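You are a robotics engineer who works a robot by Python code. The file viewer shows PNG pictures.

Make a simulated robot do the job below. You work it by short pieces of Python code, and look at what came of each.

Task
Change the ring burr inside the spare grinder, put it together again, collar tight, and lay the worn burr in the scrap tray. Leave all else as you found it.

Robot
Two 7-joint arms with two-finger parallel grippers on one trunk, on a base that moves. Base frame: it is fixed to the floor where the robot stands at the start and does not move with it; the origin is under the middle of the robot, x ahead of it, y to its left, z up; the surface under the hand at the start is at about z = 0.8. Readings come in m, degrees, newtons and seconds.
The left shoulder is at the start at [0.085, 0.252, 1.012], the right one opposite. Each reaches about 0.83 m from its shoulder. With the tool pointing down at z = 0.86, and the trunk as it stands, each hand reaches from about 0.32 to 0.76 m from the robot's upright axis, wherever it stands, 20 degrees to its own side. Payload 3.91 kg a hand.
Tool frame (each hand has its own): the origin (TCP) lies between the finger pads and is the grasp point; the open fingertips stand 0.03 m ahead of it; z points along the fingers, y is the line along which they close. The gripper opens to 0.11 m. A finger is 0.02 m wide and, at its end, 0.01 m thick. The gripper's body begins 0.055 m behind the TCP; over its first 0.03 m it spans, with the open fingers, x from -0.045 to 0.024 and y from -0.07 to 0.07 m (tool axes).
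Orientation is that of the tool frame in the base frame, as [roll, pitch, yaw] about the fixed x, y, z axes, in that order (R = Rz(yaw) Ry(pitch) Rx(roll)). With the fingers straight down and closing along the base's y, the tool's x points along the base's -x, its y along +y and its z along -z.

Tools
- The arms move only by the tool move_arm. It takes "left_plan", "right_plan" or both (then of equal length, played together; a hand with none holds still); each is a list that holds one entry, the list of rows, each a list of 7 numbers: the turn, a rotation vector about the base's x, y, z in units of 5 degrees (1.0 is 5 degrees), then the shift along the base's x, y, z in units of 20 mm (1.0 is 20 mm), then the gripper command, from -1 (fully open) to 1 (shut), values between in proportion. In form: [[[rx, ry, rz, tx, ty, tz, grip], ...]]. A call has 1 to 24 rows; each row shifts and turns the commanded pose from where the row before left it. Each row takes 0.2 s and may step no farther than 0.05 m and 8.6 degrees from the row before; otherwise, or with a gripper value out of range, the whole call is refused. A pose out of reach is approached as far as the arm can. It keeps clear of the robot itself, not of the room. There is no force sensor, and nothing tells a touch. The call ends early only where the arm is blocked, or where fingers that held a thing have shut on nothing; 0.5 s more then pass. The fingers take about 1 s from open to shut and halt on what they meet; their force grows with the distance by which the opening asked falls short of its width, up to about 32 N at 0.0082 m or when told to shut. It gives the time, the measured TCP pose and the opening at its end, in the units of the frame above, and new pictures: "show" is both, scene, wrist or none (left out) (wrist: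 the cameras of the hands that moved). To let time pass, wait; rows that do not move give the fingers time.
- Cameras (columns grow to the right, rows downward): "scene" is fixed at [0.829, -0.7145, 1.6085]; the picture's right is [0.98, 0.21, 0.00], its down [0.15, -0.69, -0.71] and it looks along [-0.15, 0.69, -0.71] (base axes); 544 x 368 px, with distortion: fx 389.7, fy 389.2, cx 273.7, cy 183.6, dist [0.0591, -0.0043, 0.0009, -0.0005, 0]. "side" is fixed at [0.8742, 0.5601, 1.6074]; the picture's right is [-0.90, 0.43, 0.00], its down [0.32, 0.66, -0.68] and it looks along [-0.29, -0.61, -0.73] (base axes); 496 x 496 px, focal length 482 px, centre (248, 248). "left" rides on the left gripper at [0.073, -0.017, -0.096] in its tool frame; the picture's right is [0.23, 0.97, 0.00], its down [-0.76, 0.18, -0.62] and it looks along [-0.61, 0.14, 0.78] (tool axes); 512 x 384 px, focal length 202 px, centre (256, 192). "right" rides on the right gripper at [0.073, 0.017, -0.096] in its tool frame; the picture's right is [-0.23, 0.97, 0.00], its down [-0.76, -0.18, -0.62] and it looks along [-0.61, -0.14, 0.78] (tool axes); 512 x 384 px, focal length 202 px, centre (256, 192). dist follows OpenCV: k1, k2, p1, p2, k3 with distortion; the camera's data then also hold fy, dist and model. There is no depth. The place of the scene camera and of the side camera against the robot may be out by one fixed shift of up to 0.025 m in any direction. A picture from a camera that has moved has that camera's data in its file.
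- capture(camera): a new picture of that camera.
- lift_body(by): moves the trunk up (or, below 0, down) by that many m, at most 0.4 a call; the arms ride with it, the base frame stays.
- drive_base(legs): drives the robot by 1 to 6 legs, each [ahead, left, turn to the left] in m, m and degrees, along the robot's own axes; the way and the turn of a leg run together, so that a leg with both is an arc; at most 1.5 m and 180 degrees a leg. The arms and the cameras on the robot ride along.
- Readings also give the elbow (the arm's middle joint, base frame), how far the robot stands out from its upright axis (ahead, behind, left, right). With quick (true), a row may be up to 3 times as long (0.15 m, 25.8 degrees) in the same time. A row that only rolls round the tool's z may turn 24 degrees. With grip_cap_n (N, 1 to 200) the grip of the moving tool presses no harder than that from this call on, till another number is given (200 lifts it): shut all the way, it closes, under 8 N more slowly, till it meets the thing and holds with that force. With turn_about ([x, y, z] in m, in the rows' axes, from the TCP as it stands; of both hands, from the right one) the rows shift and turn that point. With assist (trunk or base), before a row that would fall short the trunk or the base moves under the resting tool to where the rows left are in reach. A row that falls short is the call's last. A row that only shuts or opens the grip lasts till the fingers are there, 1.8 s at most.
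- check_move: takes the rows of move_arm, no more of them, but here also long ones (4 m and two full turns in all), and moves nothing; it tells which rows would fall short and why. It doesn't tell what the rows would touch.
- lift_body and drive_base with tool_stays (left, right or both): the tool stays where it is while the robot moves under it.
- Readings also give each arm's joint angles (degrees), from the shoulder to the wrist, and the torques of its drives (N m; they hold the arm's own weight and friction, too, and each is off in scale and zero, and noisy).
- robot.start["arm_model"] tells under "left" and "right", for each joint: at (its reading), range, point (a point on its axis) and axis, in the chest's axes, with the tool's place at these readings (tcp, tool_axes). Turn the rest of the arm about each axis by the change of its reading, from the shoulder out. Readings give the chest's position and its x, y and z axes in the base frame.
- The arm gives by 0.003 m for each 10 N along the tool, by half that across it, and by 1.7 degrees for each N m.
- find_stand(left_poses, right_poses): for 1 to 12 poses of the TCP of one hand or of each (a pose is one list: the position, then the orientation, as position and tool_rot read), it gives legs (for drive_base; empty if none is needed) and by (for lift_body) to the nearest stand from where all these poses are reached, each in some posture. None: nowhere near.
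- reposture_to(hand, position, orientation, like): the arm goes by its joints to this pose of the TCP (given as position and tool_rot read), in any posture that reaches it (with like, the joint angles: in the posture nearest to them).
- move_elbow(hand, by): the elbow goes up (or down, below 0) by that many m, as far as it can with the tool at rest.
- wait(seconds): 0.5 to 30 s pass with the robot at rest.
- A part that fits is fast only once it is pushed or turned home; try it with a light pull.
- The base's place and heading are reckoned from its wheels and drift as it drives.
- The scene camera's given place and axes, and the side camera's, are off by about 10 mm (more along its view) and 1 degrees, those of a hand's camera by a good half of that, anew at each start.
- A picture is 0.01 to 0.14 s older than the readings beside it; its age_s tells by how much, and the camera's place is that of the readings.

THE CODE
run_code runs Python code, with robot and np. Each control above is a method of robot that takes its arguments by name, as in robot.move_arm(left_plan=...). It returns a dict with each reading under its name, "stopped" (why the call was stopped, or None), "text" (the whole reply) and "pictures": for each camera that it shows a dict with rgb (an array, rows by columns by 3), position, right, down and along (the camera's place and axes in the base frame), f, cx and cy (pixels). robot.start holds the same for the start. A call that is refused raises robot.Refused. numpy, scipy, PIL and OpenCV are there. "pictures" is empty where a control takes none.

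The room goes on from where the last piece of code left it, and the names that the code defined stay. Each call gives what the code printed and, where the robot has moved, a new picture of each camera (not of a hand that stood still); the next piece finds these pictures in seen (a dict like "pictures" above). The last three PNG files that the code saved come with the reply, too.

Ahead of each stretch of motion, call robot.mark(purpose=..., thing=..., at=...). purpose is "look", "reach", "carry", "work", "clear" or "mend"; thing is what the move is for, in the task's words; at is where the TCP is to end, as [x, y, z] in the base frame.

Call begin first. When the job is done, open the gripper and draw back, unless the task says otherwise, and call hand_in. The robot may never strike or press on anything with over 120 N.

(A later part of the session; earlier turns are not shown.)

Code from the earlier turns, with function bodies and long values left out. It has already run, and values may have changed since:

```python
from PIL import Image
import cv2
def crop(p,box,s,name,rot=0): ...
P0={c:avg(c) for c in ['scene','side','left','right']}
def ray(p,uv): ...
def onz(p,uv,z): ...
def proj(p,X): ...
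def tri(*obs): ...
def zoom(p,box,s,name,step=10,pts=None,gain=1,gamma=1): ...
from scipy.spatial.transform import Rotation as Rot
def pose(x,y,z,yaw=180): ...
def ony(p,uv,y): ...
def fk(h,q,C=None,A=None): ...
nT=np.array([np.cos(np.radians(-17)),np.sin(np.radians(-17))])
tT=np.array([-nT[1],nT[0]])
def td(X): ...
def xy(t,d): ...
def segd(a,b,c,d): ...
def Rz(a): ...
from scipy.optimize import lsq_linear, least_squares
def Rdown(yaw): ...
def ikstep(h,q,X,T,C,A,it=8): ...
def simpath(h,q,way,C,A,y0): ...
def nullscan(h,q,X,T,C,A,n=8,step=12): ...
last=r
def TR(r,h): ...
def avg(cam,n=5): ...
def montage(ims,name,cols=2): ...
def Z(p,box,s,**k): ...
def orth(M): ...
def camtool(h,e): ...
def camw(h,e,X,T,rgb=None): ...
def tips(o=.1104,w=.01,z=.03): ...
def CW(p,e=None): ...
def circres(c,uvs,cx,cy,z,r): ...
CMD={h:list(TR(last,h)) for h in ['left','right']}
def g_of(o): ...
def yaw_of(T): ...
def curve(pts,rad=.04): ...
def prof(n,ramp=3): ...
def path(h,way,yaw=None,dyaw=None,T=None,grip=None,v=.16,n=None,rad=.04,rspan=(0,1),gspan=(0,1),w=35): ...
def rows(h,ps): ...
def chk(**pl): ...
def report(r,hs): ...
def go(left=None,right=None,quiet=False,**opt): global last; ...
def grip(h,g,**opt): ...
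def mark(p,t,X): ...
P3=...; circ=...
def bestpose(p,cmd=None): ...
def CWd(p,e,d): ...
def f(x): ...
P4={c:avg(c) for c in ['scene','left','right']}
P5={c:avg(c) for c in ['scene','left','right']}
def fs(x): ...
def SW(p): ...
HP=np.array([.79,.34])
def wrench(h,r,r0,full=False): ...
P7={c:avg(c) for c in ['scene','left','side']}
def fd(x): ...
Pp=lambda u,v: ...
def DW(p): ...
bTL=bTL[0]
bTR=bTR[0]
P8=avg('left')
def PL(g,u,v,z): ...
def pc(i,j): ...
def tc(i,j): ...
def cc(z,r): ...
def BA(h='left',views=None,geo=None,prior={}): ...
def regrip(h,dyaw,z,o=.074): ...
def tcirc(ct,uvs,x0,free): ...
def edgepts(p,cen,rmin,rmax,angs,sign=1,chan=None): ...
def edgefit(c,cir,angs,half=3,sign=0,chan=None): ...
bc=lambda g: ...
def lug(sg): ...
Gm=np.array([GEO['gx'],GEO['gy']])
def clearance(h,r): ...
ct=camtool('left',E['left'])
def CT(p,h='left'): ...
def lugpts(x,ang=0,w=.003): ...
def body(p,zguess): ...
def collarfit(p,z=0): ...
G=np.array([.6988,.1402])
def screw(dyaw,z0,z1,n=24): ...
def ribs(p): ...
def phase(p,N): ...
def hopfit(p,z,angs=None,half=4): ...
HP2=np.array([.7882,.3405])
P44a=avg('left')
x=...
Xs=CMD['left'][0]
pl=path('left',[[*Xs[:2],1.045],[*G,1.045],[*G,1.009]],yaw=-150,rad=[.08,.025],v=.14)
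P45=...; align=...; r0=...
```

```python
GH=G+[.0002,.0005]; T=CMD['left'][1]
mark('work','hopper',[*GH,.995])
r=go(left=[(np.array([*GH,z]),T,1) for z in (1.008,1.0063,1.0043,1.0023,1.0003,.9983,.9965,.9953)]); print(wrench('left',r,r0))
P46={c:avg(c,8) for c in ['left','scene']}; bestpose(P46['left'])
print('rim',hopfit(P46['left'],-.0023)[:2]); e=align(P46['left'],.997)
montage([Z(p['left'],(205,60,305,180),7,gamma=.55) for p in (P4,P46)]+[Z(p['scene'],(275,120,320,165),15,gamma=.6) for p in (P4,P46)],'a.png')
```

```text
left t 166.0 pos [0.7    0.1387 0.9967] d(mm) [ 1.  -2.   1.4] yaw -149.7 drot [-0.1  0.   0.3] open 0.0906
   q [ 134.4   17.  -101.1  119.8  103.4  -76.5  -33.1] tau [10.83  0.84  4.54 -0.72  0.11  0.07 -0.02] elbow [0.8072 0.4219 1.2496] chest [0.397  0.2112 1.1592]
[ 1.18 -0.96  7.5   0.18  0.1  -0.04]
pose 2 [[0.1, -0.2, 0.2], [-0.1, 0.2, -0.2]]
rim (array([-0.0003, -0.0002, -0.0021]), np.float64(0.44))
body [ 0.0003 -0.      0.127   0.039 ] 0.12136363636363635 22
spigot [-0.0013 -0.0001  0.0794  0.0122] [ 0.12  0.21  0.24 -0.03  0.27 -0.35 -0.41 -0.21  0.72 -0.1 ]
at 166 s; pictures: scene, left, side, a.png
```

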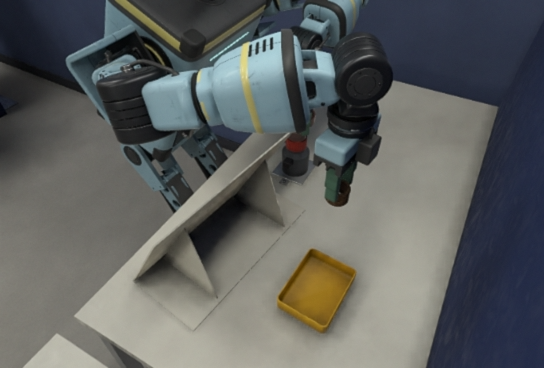

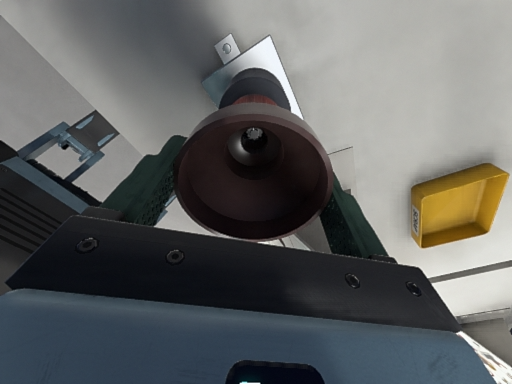

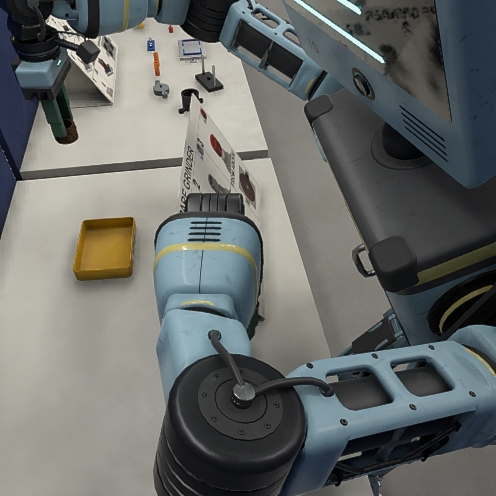

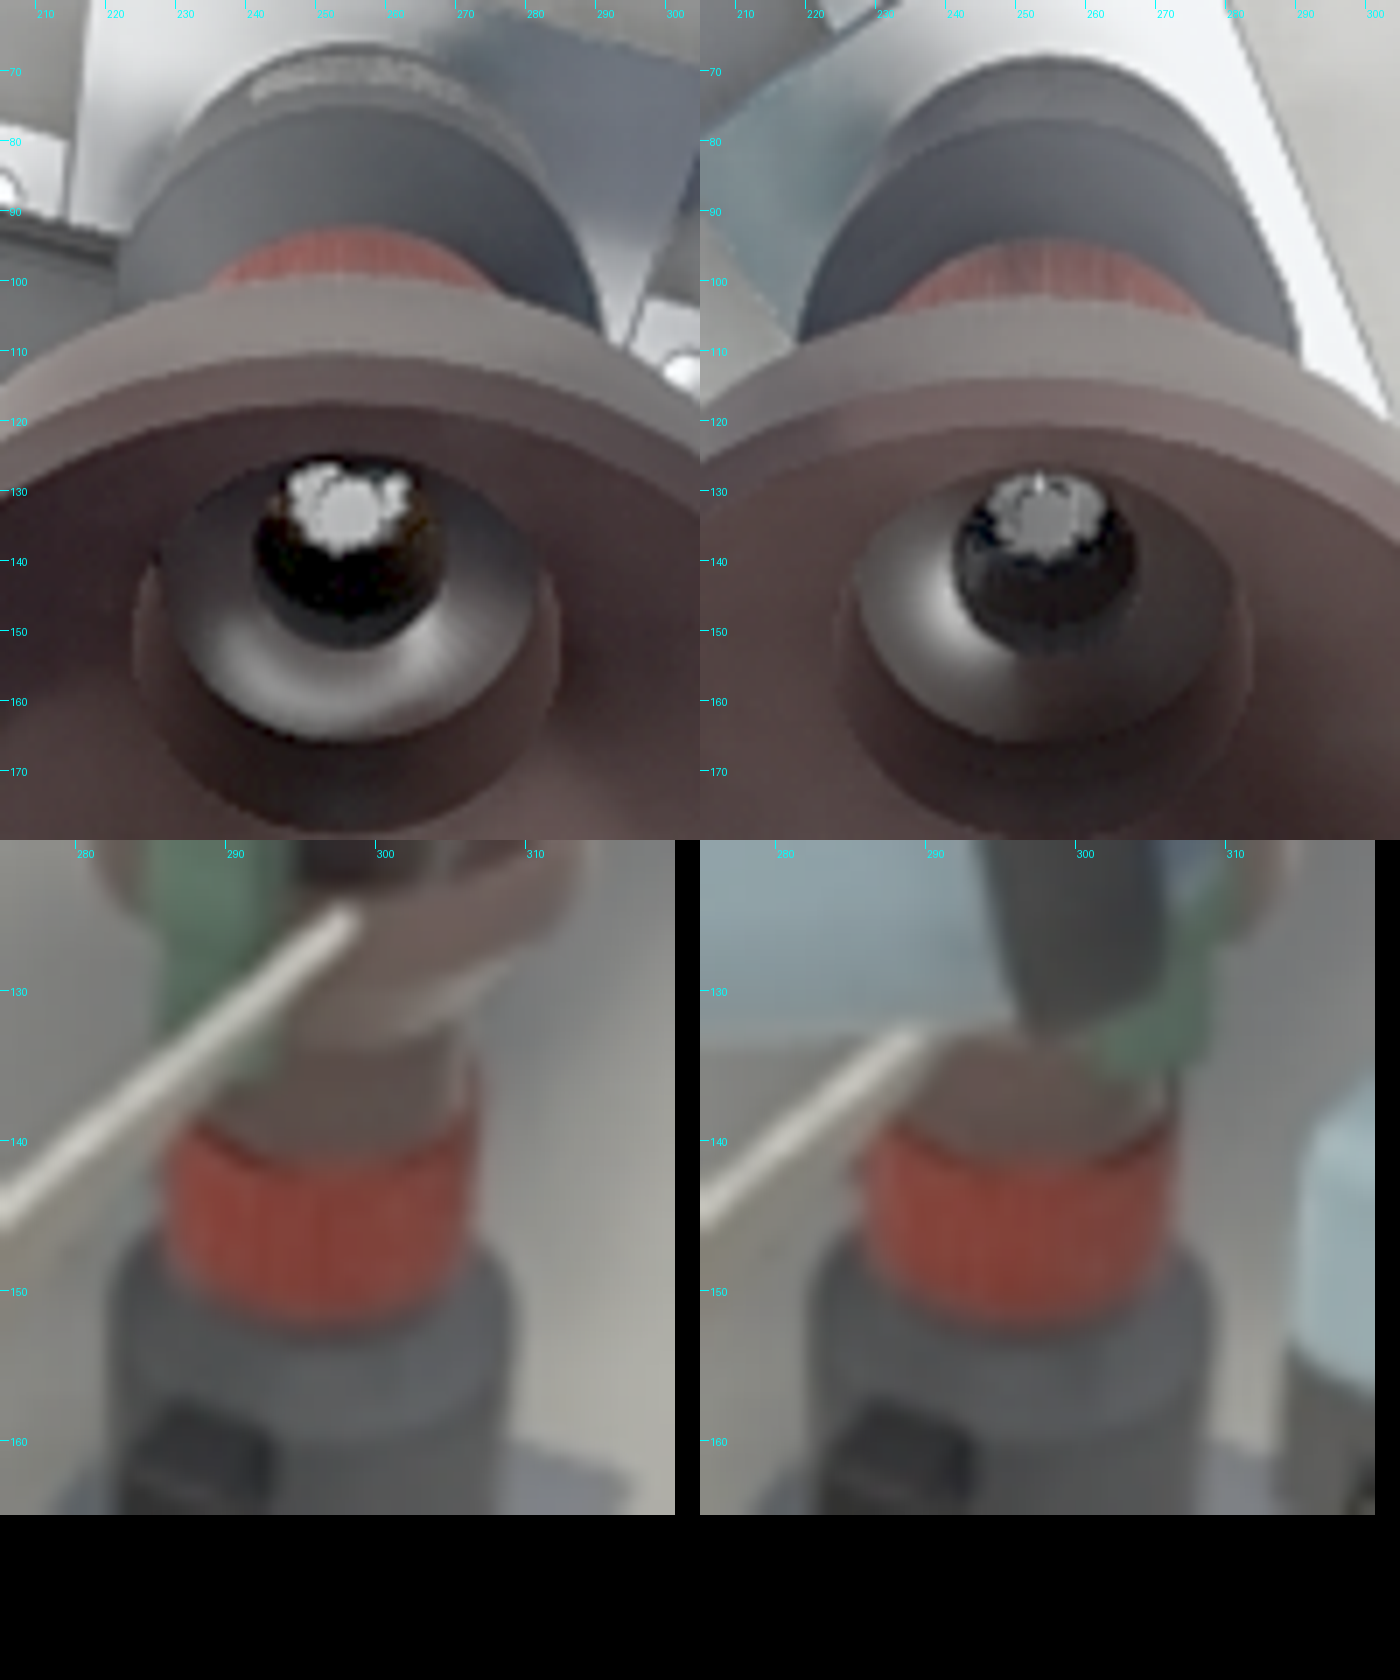

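```python
r=go(left=[(np.array([*GH,z]),T,1) for z in (.9935,.9915)]); print(wrench('left',r,r0))
P47=avg('left',6); print('rim',hopfit(P47,-.0023)[:2]); e=align(P47,.997)
r=go(left=[(np.array([*GH,z]),T,1) for z in (.9945,.9975,.9995)]); print(wrench('left',r,r0))
P48={c:avg(c,8) for c in ['left','scene']}; print('rim',hopfit(P48['left'],-.0023)[:2]); e=align(P48['left'],.997)
def shift(a,b,box):
    f=lambda p:p['rgb'][box[1]:box[3],box[0]:box[2],2].astype(np.float32)
    M=np.eye(2,3,dtype=np.float32); cv2.findTransformECC(f(a),f(b),M,cv2.MOTION_TRANSLATION); return M[:,2]
bx=(400,155,512,255)
print('tray shift px (11 mm ref, pressed, pulled)',shift(P46['left'],P45['left'],bx),shift(P46['left'],P47,bx),shift(P46['left'],P48['left'],bx))
montage([Z(p['scene'],(275,120,320,165),15,gamma=.6) for p in (P46,P48)],'a.png')
```

```text
left t 166.7 pos [0.7001 0.1387 0.9967] d(mm) [ 1.1 -2.   5.2] yaw -149.7 drot [-0.1  0.2  0.3] open 0.0906
   q [ 134.3   17.  -101.1  119.7  103.4  -76.5  -33.3] tau [ 9.14  0.21  1.82 -0.97 -0.49  0.16  0.  ] elbow [0.8072 0.4219 1.2496] chest [0.3987 0.2104 1.1589]
[-0.87  1.05 16.75  0.15  0.23 -0.06]
rim (array([-0.0004, -0.0004, -0.0017]), np.float64(0.41))
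body [ 0.0002 -0.0001  0.127   0.039 ] 0.08190476190476191 21
spigot [-0.0013 -0.0001  0.0794  0.0122] [ 0.31  0.29  0.09  0.12  0.07 -0.8   0.29 -0.08 -0.3   0.76 -0.06]
left t 167.7 pos [0.7001 0.1387 0.9967] d(mm) [ 1.1 -2.  -2.8] yaw -149.7 drot [-0.1  0.1  0.3] open 0.0906
   q [ 134.3   17.1 -100.9  119.9  103.3  -76.7  -33. ] tau [14.88  1.27  7.81 -2.11  0.17 -0.07  0.02] elbow [0.8072 0.4219 1.2496] chest [0.3989 0.2101 1.1591]
[ 0.68 -0.07 -4.86 -0.13  0.05 -0.09]
rim (array([-0.0003, -0.0001, -0.0022]), np.float64(0.53))
body [ 0.0002 -0.0001  0.127   0.039 ] 0.09000000000000001 21
spigot [-0.0013 -0.0001  0.0794  0.0122] [ 0.27  0.26  0.18  0.03 -0.74  0.24 -0.35  0.73 -0.18]
tray shift px (11 mm ref, pressed, pulled) [-4.6255 -4.0969] [ 0.1058 -0.0084] [0.2076 0.0384]
at 168 s; pictures: scene, side, a.png
```

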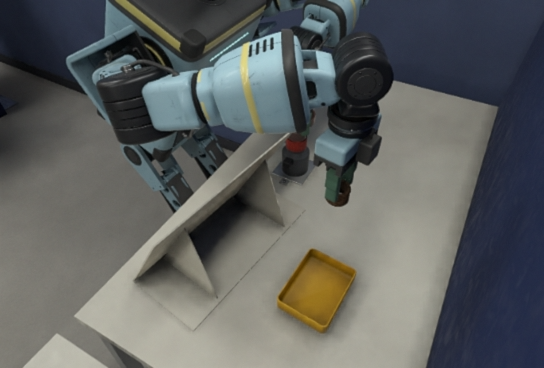

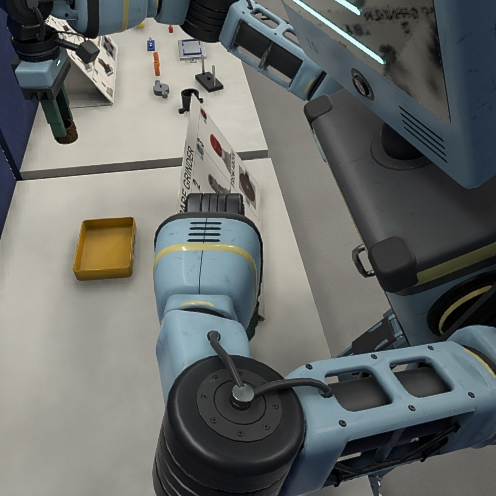

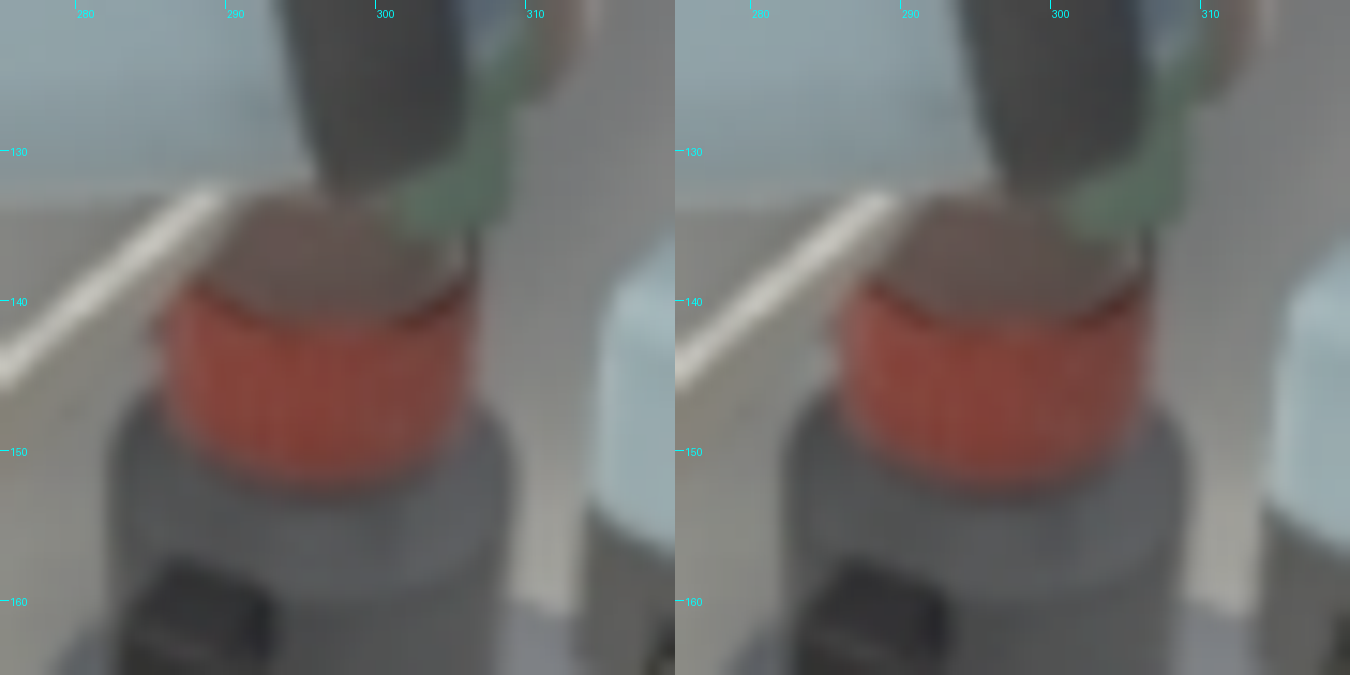

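```python
LP=[.77,.31,1.13]
mark('clear','hopper',LP)
X=np.array([*GH,.9965])
go(left=[(X,T,1),(X,T,-1)])
pl=path('left',[[*GH,1.09],LP],rad=.04,v=.15)
if 'every row' in chk(left=pl): go(left=pl)
P49={c:avg(c,8) for c in ['left','scene','side','right']}
C,A=np.array(last['chest position']),np.array(last['chest axes']); report(last,['right'])
TP=np.array([.832,-.258]); q=np.array(last['right_joint angles'])
for i in range(5):
    q,e=ikstep('right',q,*CMD['right'],C,A,30); p_,Tc,P,ax=fk('right',q,C,A); print('start',np.round(q),P[3])
    simpath('right',q,[([*TP,.95],-25),([*TP,.85],-25)],C,A,-25)
    J=np.vstack([np.cross(ax,p_-P).T,.3*ax.T]); v=np.linalg.svd(J)[2][-1]
    if fk('right',q+v,C,A)[2][3][2]<P[3][2]: v=-v
    q=q+16*v
montage([Z(p['side'],(180,275,270,405),7,gamma=.7) for p in (P0,P49)],'a.png')
```

```text
left t 168.5 pos [0.6994 0.1396 0.9942] d(mm) [ 0.4 -1.1 -2.3] yaw -149.7 drot [-0.1  0.1  0.3] open 0.1098
   q [ 134.1   17.1 -101.   120.   103.1  -76.6  -32.9] tau [13.05  1.05  5.96 -1.41 -0.06  0.04  0.02] elbow [0.8087 0.4244 1.2489] chest [0.3987 0.2101 1.1593]
check: every row is in reach
left t 171.3 pos [0.7706 0.3074 1.1296] d(mm) [ 0.6 -2.6 -0.4] yaw -149.7 drot [-0.1  0.2  0.3] open 0.1098
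   q [145.6  50.1 -91.4 123.5 118.3 -97.1 -57.6] tau [11.46 -1.43  5.66 -3.51  0.   -0.12  0.07] elbow [0.754  0.6124 1.2688] chest [0.3993 0.2114 1.157 ]
right t 171.3 pos [ 0.8242 -0.2487  1.1604] d(mm) [-0.8  1.3  0.4] yaw -24.9 drot [0.1 0.  0.1] open 0.0382
   q [ 144.2   38.3 -104.    68.1  -70.8  102.1 -143.1] tau [17.92 -3.68  7.86 -2.86  0.12  0.27 -0.2 ] elbow [ 0.5249 -0.2838  1.2748] chest [0.3993 0.2114 1.157 ]
start [ 144.   38. -104.   68.  -71.  102. -143.] [ 0.5271 -0.2827  1.2756]
right [ 0.832 -0.258  0.95 ] -25 [ 127.   43. -110.   77.  -79.   80. -140.] err 0.000 elbow [ 0.5312 -0.3078  1.1883] clear 0.117
right [ 0.832 -0.258  0.85 ] -25 [ 117.   41. -112.   74.  -83.   70. -141.] err 0.000 elbow [ 0.5441 -0.3014  1.1427] clear 0.063
start [ 150.   36. -116.   68.  -64.   97. -145.] [ 0.5215 -0.2739  1.2984]
right [ 0.832 -0.258  0.95 ] -25 [ 133.   41. -121.   77.  -72.   74. -141.] err 0.000 elbow [ 0.5353 -0.2999  1.2142] clear 0.136
right [ 0.832 -0.258  0.85 ] -25 [ 123.   38. -123.   74.  -75.   64. -142.] err 0.000 elbow [ 0.5526 -0.2942  1.1663] clear 0.081
start [ 156.   34. -127.   68.  -56.   92. -148.] [ 0.5178 -0.2613  1.3206]
right [ 0.832 -0.258  0.95 ] -25 [ 139.   37. -132.   77.  -64.   69. -144.] err 0.000 elbow [ 0.5412 -0.2878  1.2393] clear 0.151
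right [ 0.832 -0.258  0.85 ] -25 [ 128.   35. -134.   74.  -67.   59. -144.] err 0.000 elbow [ 0.5626 -0.2832  1.1886] clear 0.096
start [ 160.   30. -138.   68.  -48.   88. -152.] [ 0.5164 -0.2449  1.3416]
right [ 0.832 -0.258  0.95 ] -25 [ 144.   33. -143.   77.  -56.   63. -147.] err 0.000 elbow [ 0.549  -0.2715  1.2628] clear 0.164
right [ 0.832 -0.258  0.85 ] -25 [ 132.   31. -144.   74.  -58.   54. -147.] err 0.000 elbow [ 0.5738 -0.2685  1.2089] clear 0.109
start [ 164.   26. -147.   68.  -40.   84. -156.] [ 0.5171 -0.2277  1.3582]
right [ 0.832 -0.258  0.95 ] -25 [ 145.   31. -147.   77.  -52.   61. -149.] err 0.000 elbow [ 0.5529 -0.2634  1.2718] clear 0.168
right [ 0.832 -0.258  0.85 ] -25 [ 133.   29. -147.   74.  -55.   52. -148.] err 0.000 elbow [ 0.5776 -0.263   1.2148] clear 0.113
at 171 s; pictures: scene, left, side, a.png
```

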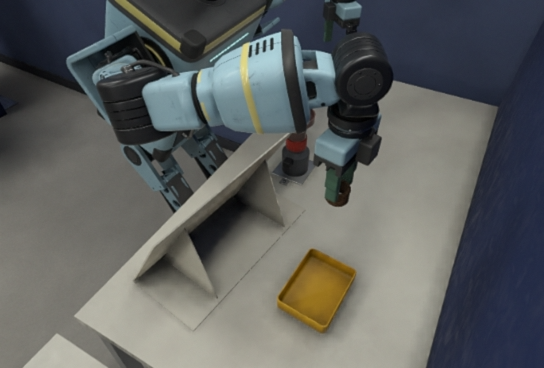

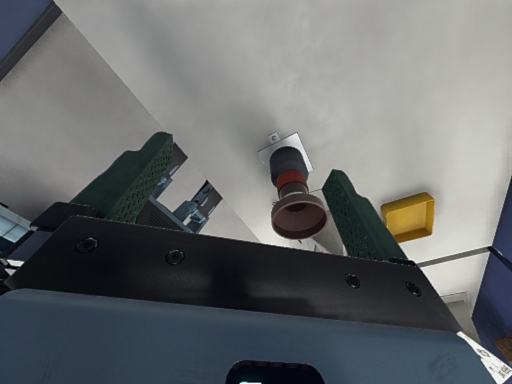

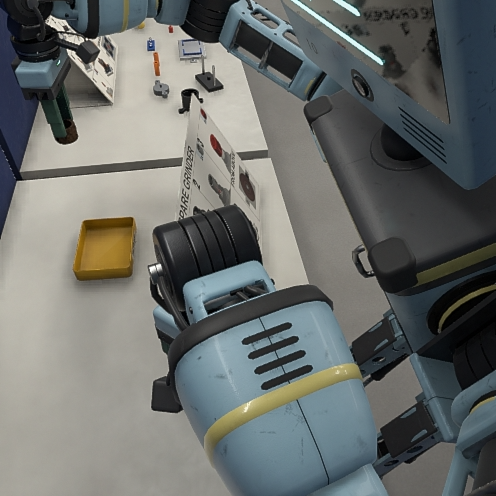

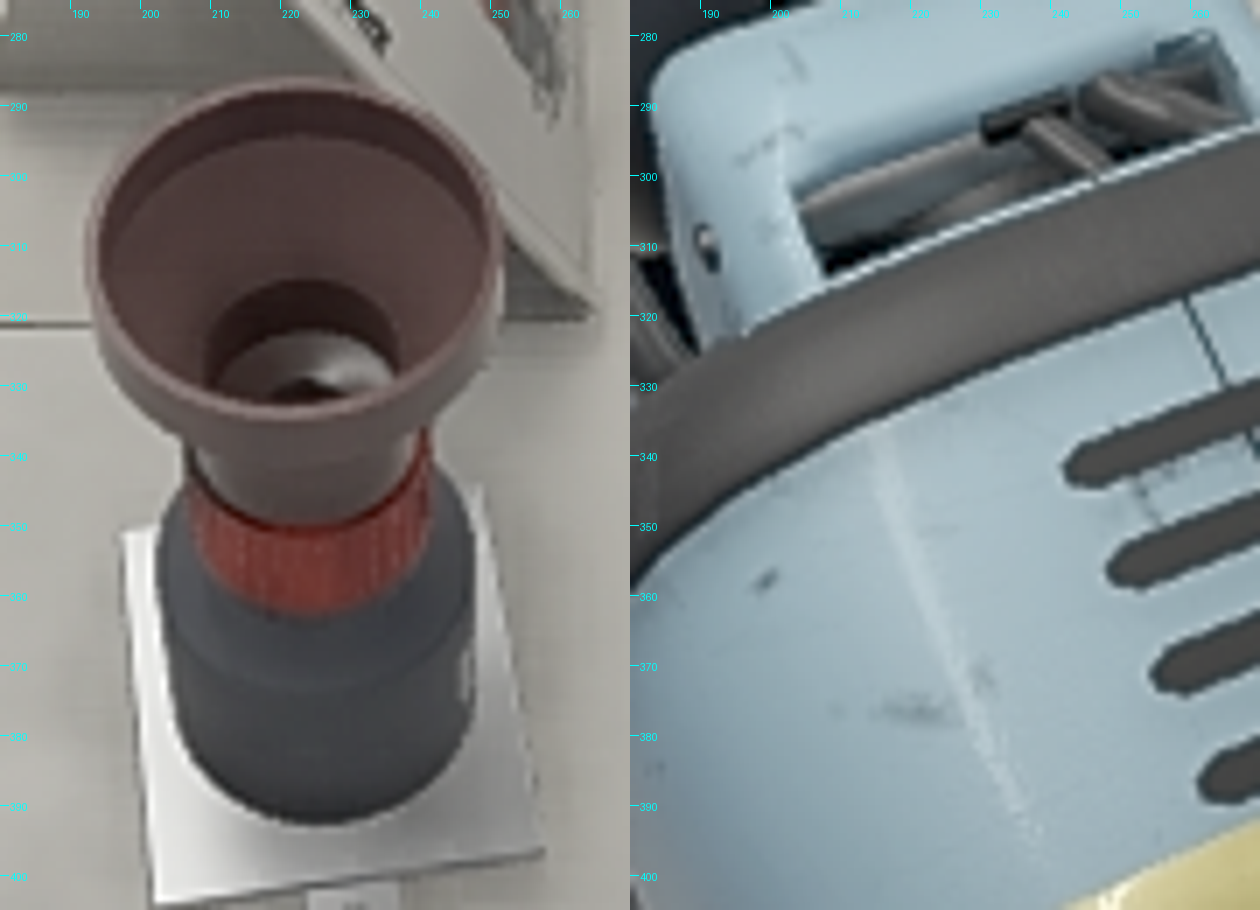

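```python
bestpose(P49['right'],CMD['right']); cr=CW(P49['right'])
cs_=np.array([onz(cr,uv,.83) for uv in [(196,54),(288,15),(300,93),(224,119)]]); print(cs_,cs_.mean(0))
TP=cs_.mean(0)[:2]+.014*nT+.01*tT; print(TP)
mark('carry','worn burr',[*TP,.85])
last=robot.move_elbow(hand='right',by=.065); report(last,['right'])
C,A=np.array(last['chest position']),np.array(last['chest axes'])
simpath('right',last['right_joint angles'],[([*TP,.93],-25),([*TP,.85],-25)],C,A,-25)
if last['right_elbow'][2]>1.32 and not last['stopped']:
    pr=path('right',[[*TP,.94]],v=.15)
    if 'every row' in chk(right=pr):
        r0=go(right=pr); print('clear',clearance('right',r0))
        simpath('right',last['right_joint angles'],[([*TP,.85],-25)],C,A,-25)
```

```text
pose 3 [[-0.3, 0.1, -0.2], [-0.2, 1.0, 0.7], [0.5, -1.2, -0.6]]
[[ 0.7342 -0.308   0.83  ]
 [ 0.7886 -0.1583  0.83  ]
 [ 0.8967 -0.2004  0.83  ]
 [ 0.8431 -0.3472  0.83  ]] [ 0.8156 -0.2535  0.83  ]
[ 0.8319 -0.248 ]
right t 172.6 pos [ 0.8244 -0.2486  1.1599] d(mm) [-0.6  1.4 -0.1] yaw -24.9 drot [0.1 0.  0.1] open 0.0382
   q [ 159.8   30.7 -136.6   68.   -48.6   88.1 -151.2] tau [17.48 -3.73  6.84 -5.62  0.08  0.34 -0.21] elbow [ 0.5181 -0.2485  1.3409] chest [0.3992 0.2118 1.1572]
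right [ 0.8319 -0.248   0.93  ] -25 [ 141.   33. -142.   78.  -57.   61. -145.] err 0.000 elbow [ 0.5544 -0.2707  1.2533] clear 0.152
right [ 0.8319 -0.248   0.85  ] -25 [ 132.   31. -143.   75.  -59.   54. -145.] err 0.000 elbow [ 0.5745 -0.2672  1.2093] clear 0.108
check: every row is in reach
right t 175.1 pos [ 0.8306 -0.2482  0.9412] d(mm) [-1.3 -0.2  1.2] yaw -24.9 drot [0.1 0.  0.1] open 0.0382
   q [ 132.    40.2 -121.4   78.6  -72.8   72.9 -139.8] tau [18.45 -1.58  8.38 -2.53  0.04  0.25 -0.2 ] elbow [ 0.5367 -0.3009  1.2115] chest [0.3984 0.2102 1.1592]
clear 0.132
right [ 0.8319 -0.248   0.85  ] -25 [ 123.   38. -123.   75.  -76.   64. -140.] err 0.000 elbow [ 0.5543 -0.2923  1.1674] clear 0.082
at 175 s; pictures: scene, right, side
```

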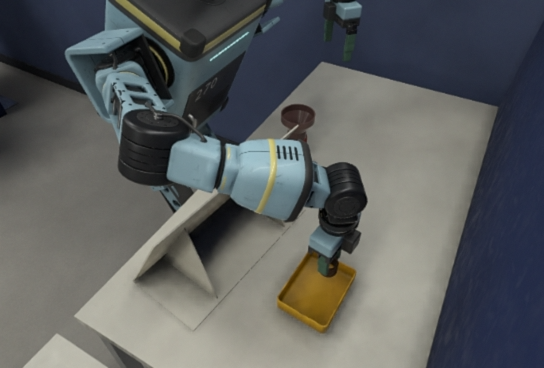

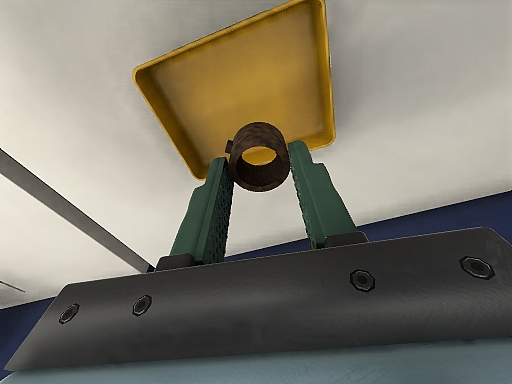

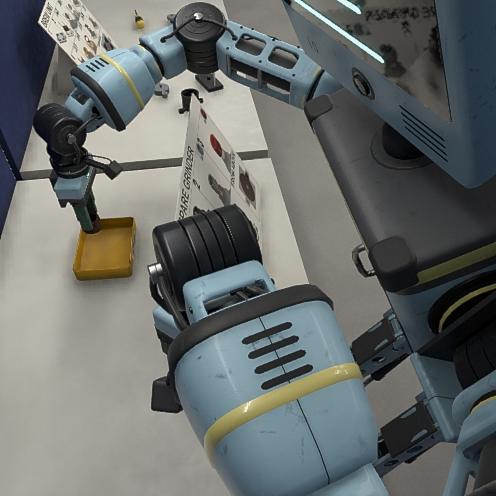

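```python
def gap(q,C,A):
    P=fk('right',q,C,A)[2]; s=np.linspace(0,1,60); Lf=np.linalg.norm(P[5]-P[3])
    rad=np.interp(s*Lf,[0,.03,.06,.11,.18,.22,.24,.31],[.064,.06,.046,.046,.068,.071,.05,.055])
    B_=bTL+np.linspace(0,1,200)[:,None]*(bTR-bTL)
    d=np.linalg.norm((P[3]+s[:,None]*(P[5]-P[3]))[:,None]-B_[None],axis=2).min(1)-rad
    return round(d.min(),3),round(s[d.argmin()]*Lf,3)
C,A=np.array(last['chest position']),np.array(last['chest axes'])
def at_j3(j3,X,C,A):
    q0=np.array(last['right_joint angles'])
    def f(q):
        p,Tc,_,_=fk('right',q,C,A); return np.r_[p-X,.3*Rot.from_matrix(Tc@Rdown(-25).T).as_rotvec(),(q[2]-j3)*.001]
    s=least_squares(f,q0); return s.x,s.cost
print('now',gap(last['right_joint angles'],C,A))
for j3 in (-113,-118,-123,-130,-138):
    q,c_=at_j3(j3,np.array([*TP,.849]),C,A); print(j3,gap(q,C,A))
Bs=np.array([.3551,.2225,0])
for dz,bow,cx in [(.06,10.5,.015),(.06,16,.027),(.06,21.5,.032),(.09,3,.0),(.09,9,.012),(.09,19.5,.027)]:
    C2=Bs+Rz(-17.1)@[cx,0,1.159+dz]; A2=(Rz(-17.1)@Rot.from_euler('y',bow,degrees=True).as_matrix()).T
    print(dz,bow,[(gap(q,C2,A2),round(q[3])) for j3 in (-110,-120,-130) for q,c_ in [at_j3(j3,np.array([*TP,.849]),C2,A2)]])
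```

```text
now (np.float64(0.08), np.float64(0.162))
-113 (np.float64(0.013), np.float64(0.031))
-118 (np.float64(0.023), np.float64(0.031))
-123 (np.float64(0.033), np.float64(0.031))
-130 (np.float64(0.046), np.float64(0.131))
-138 (np.float64(0.052), np.float64(0.146))
0.06 10.5 [((np.float64(0.026), np.float64(0.089)), 58), ((np.float64(0.037), np.float64(0.131)), 58), ((np.float64(0.045), np.float64(0.141)), 58)]
0.06 16 [((np.float64(0.029), np.float64(0.084)), 63), ((np.float64(0.041), np.float64(0.131)), 63), ((np.float64(0.049), np.float64(0.146)), 63)]
0.06 21.5 [((np.float64(0.03), np.float64(0.031)), 65), ((np.float64(0.043), np.float64(0.131)), 65), ((np.float64(0.051), np.float64(0.146)), 65)]
0.09 3 [((np.float64(0.026), np.float64(0.126)), 45), ((np.float64(0.033), np.float64(0.136)), 45), ((np.float64(0.039), np.float64(0.141)), 45)]
0.09 9 [((np.float64(0.031), np.float64(0.126)), 52), ((np.float64(0.039), np.float64(0.136)), 52), ((np.float64(0.046), np.float64(0.146)), 52)]
0.09 19.5 [((np.float64(0.036), np.float64(0.126)), 59), ((np.float64(0.045), np.float64(0.141)), 59), ((np.float64(0.052), np.float64(0.152)), 59)]
at 175 s; pictures: none, as the robot has not moved
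```

```python
r0=go(right=path('right',[[*TP,.885]],n=4))
C,A=np.array(last['chest position']),np.array(last['chest axes']); q=last['right_joint angles']
print('now',gap(q,C,A),'end',gap(at_j3(q[2]+1,np.array([*TP,.849]),C,A)[0],C,A))
P50={c:avg(c,4) for c in ['scene','side','right']}
montage([Z(P50['side'],(40,0,260,290),3.5),Z(P50['scene'],(110,100,380,340),4)],'a.png'); Image.open('a.png').resize((1900,893)).save('a.png')
```

```text
right t 176.3 pos [ 0.833  -0.2474  0.8844] d(mm) [ 1.1  0.6 -0.6] yaw -24.9 drot [0.1 0.  0.1] open 0.0382
   q [ 126.4   38.5 -123.1   76.5  -74.4   66.9 -139.8] tau [18.02 -1.84  7.89 -2.32  0.01  0.19 -0.12] elbow [ 0.5475 -0.2961  1.188 ] chest [0.3983 0.2101 1.1594]
now (np.float64(0.054), np.float64(0.031)) end (np.float64(0.031), np.float64(0.031))
at 176 s; pictures: scene, right, side, a.png
```

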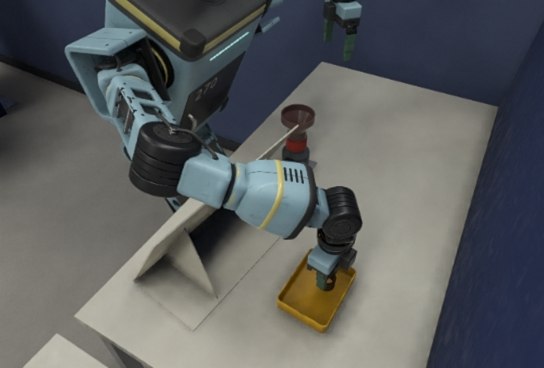

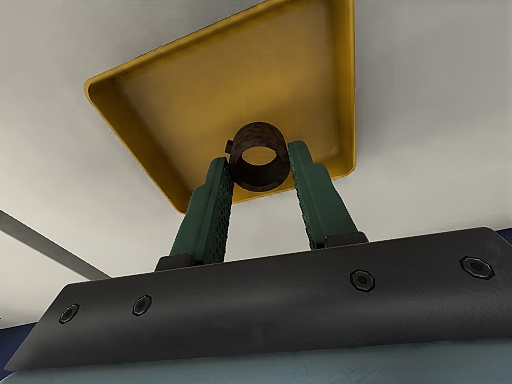

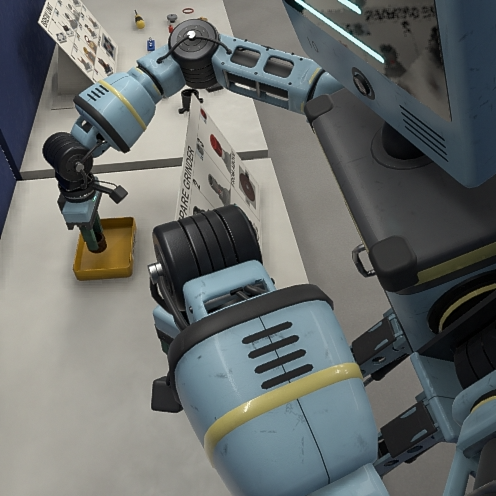

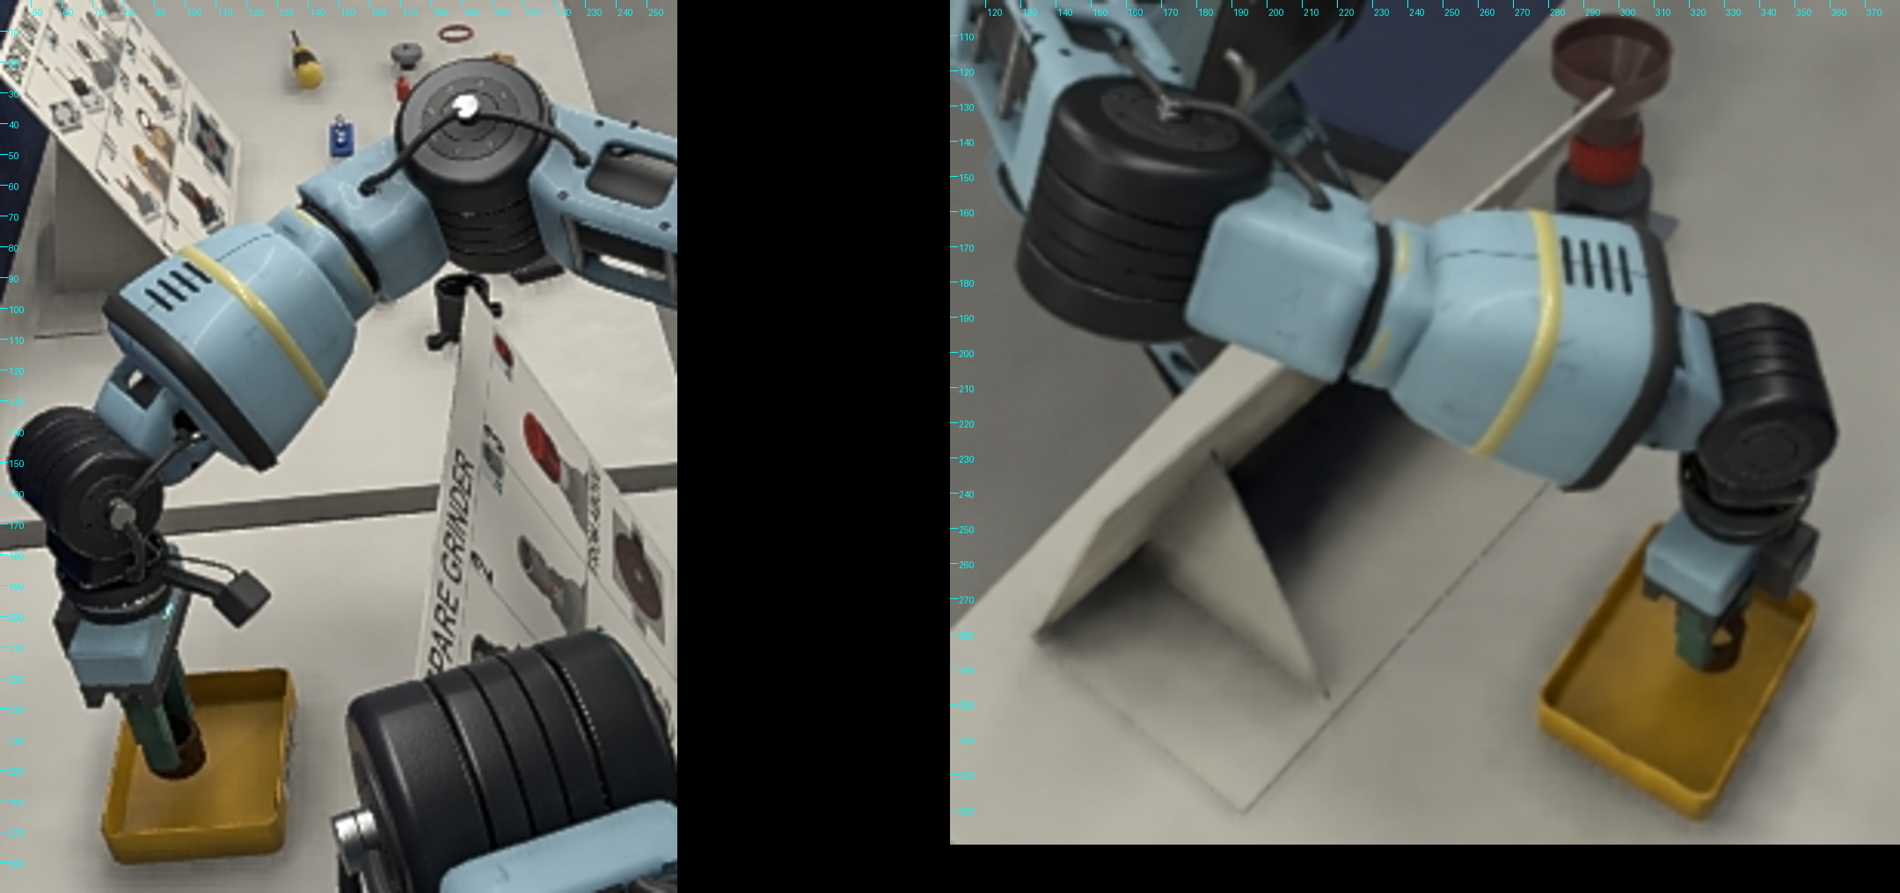

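```python
T=CMD['right'][1]
r=go(right=[(np.array([*TP,z]),T,1) for z in (.881,.873,.864,.857,.853,.851,.8495)]); print(wrench('right',r,r0))
print(gap(last['right_joint angles'],np.array(last['chest position']),np.array(last['chest axes'])))
```

```text
right t 177.8 pos [ 0.8322 -0.2466  0.8552] d(mm) [0.3 1.4 5.7] yaw -24.9 drot [ 0.1 -0.   0.1] open 0.0382
   q [ 122.9   37.8 -123.1   75.   -75.7   64.2 -139.9] tau [13.26 -0.72  5.18 -2.54 -0.17  0.17 -0.25] elbow [ 0.5537 -0.2907  1.1707] chest [0.398  0.212  1.1593]
[-0.64  2.59  9.14 -0.33 -0.05 -0.12]
(np.float64(0.037), np.float64(0.031))
at 178 s; pictures: scene, right, side
```

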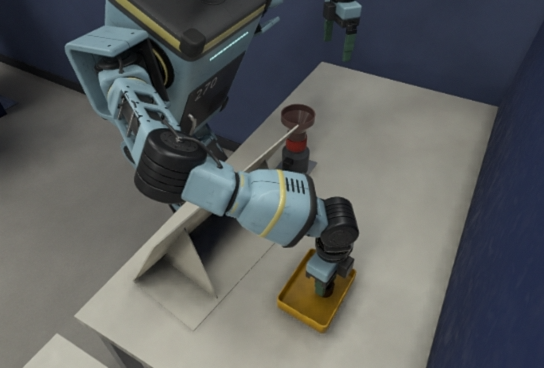

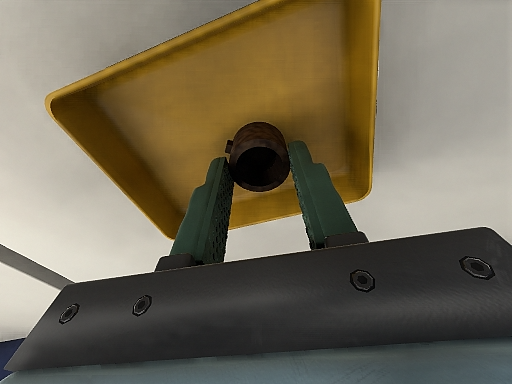

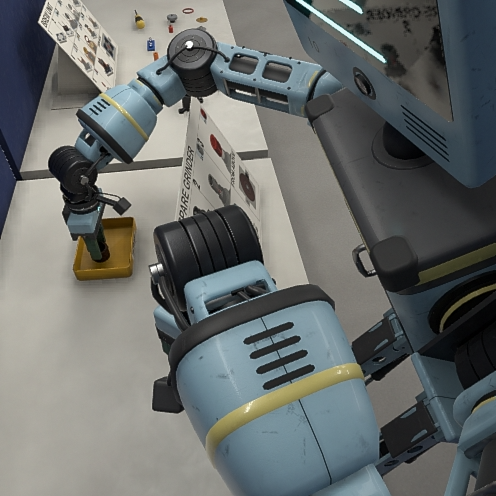

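```python
RP=[.80,-.30,1.14]
mark('clear','worn burr',RP)
X=np.array([*TP,.8535])
go(right=[(X,T,1),(X,T,g_of(.064))])
pr=path('right',[[*TP,.96],RP],rad=.05,v=.15,grip=-1,gspan=(.2,.7))
if 'every row' in chk(right=pr): go(right=pr)
P51={c:avg(c,8) for c in ['scene','side','right','left']}
montage([Z(P0['scene'],(60,50,420,350),2.6,step=0),Z(P51['scene'],(60,50,420,350),2.6,step=0),Z(P0['side'],(50,80,290,300),3.6,step=20),Z(P51['side'],(50,80,290,300),3.6,step=20)],'a.png')
bestpose(P51['left'],CMD['left']); c=CW(P51['left'])
montage([Z(c,(240,120,345,250),7,gamma=.6,pts=proj(c,np.vstack([circ(*Gm,.9992,.0448),circ(*Gm,.9248,.0283)]))),Z(P0['scene'],(270,95,325,165),12,gamma=.6),Z(P50['scene'],(270,95,325,165),12,gamma=.6)],'b.png',3); Image.open('b.png').resize((1900,784)).save('b.png')
```

```text
right t 178.5 pos [ 0.8317 -0.2453  0.8545] d(mm) [-0.2  2.7  1. ] yaw -25.0 drot [-0.1  0.2  0. ] open 0.0642
   q [ 124.    37.4 -124.9   75.3  -74.5   63.6 -139.9] tau [16.96 -0.26  7.48 -3.18  0.04  0.21 -0.21] elbow [ 0.5544 -0.2893  1.1726] chest [0.399  0.2103 1.1583]
check: every row is in reach
right t 181.4 pos [ 0.8006 -0.2981  1.1404] d(mm) [0.6 1.9 0.4] yaw -24.7 drot [0.1 0.  0.3] open 0.1099
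   q [ 150.5   42.9 -118.2   69.9  -65.5   95.9 -150.2] tau [16.07 -5.1   7.53 -3.63  0.1   0.31 -0.19] elbow [ 0.4967 -0.2988  1.2839] chest [0.3997 0.2106 1.1572]
pose 3 [[0.8, 0.2, -0.7], [-1.4, -1.0, -0.4], [0.7, 0.8, 1.0]]
at 181 s; pictures: scene, right, side, a.png, b.png
```

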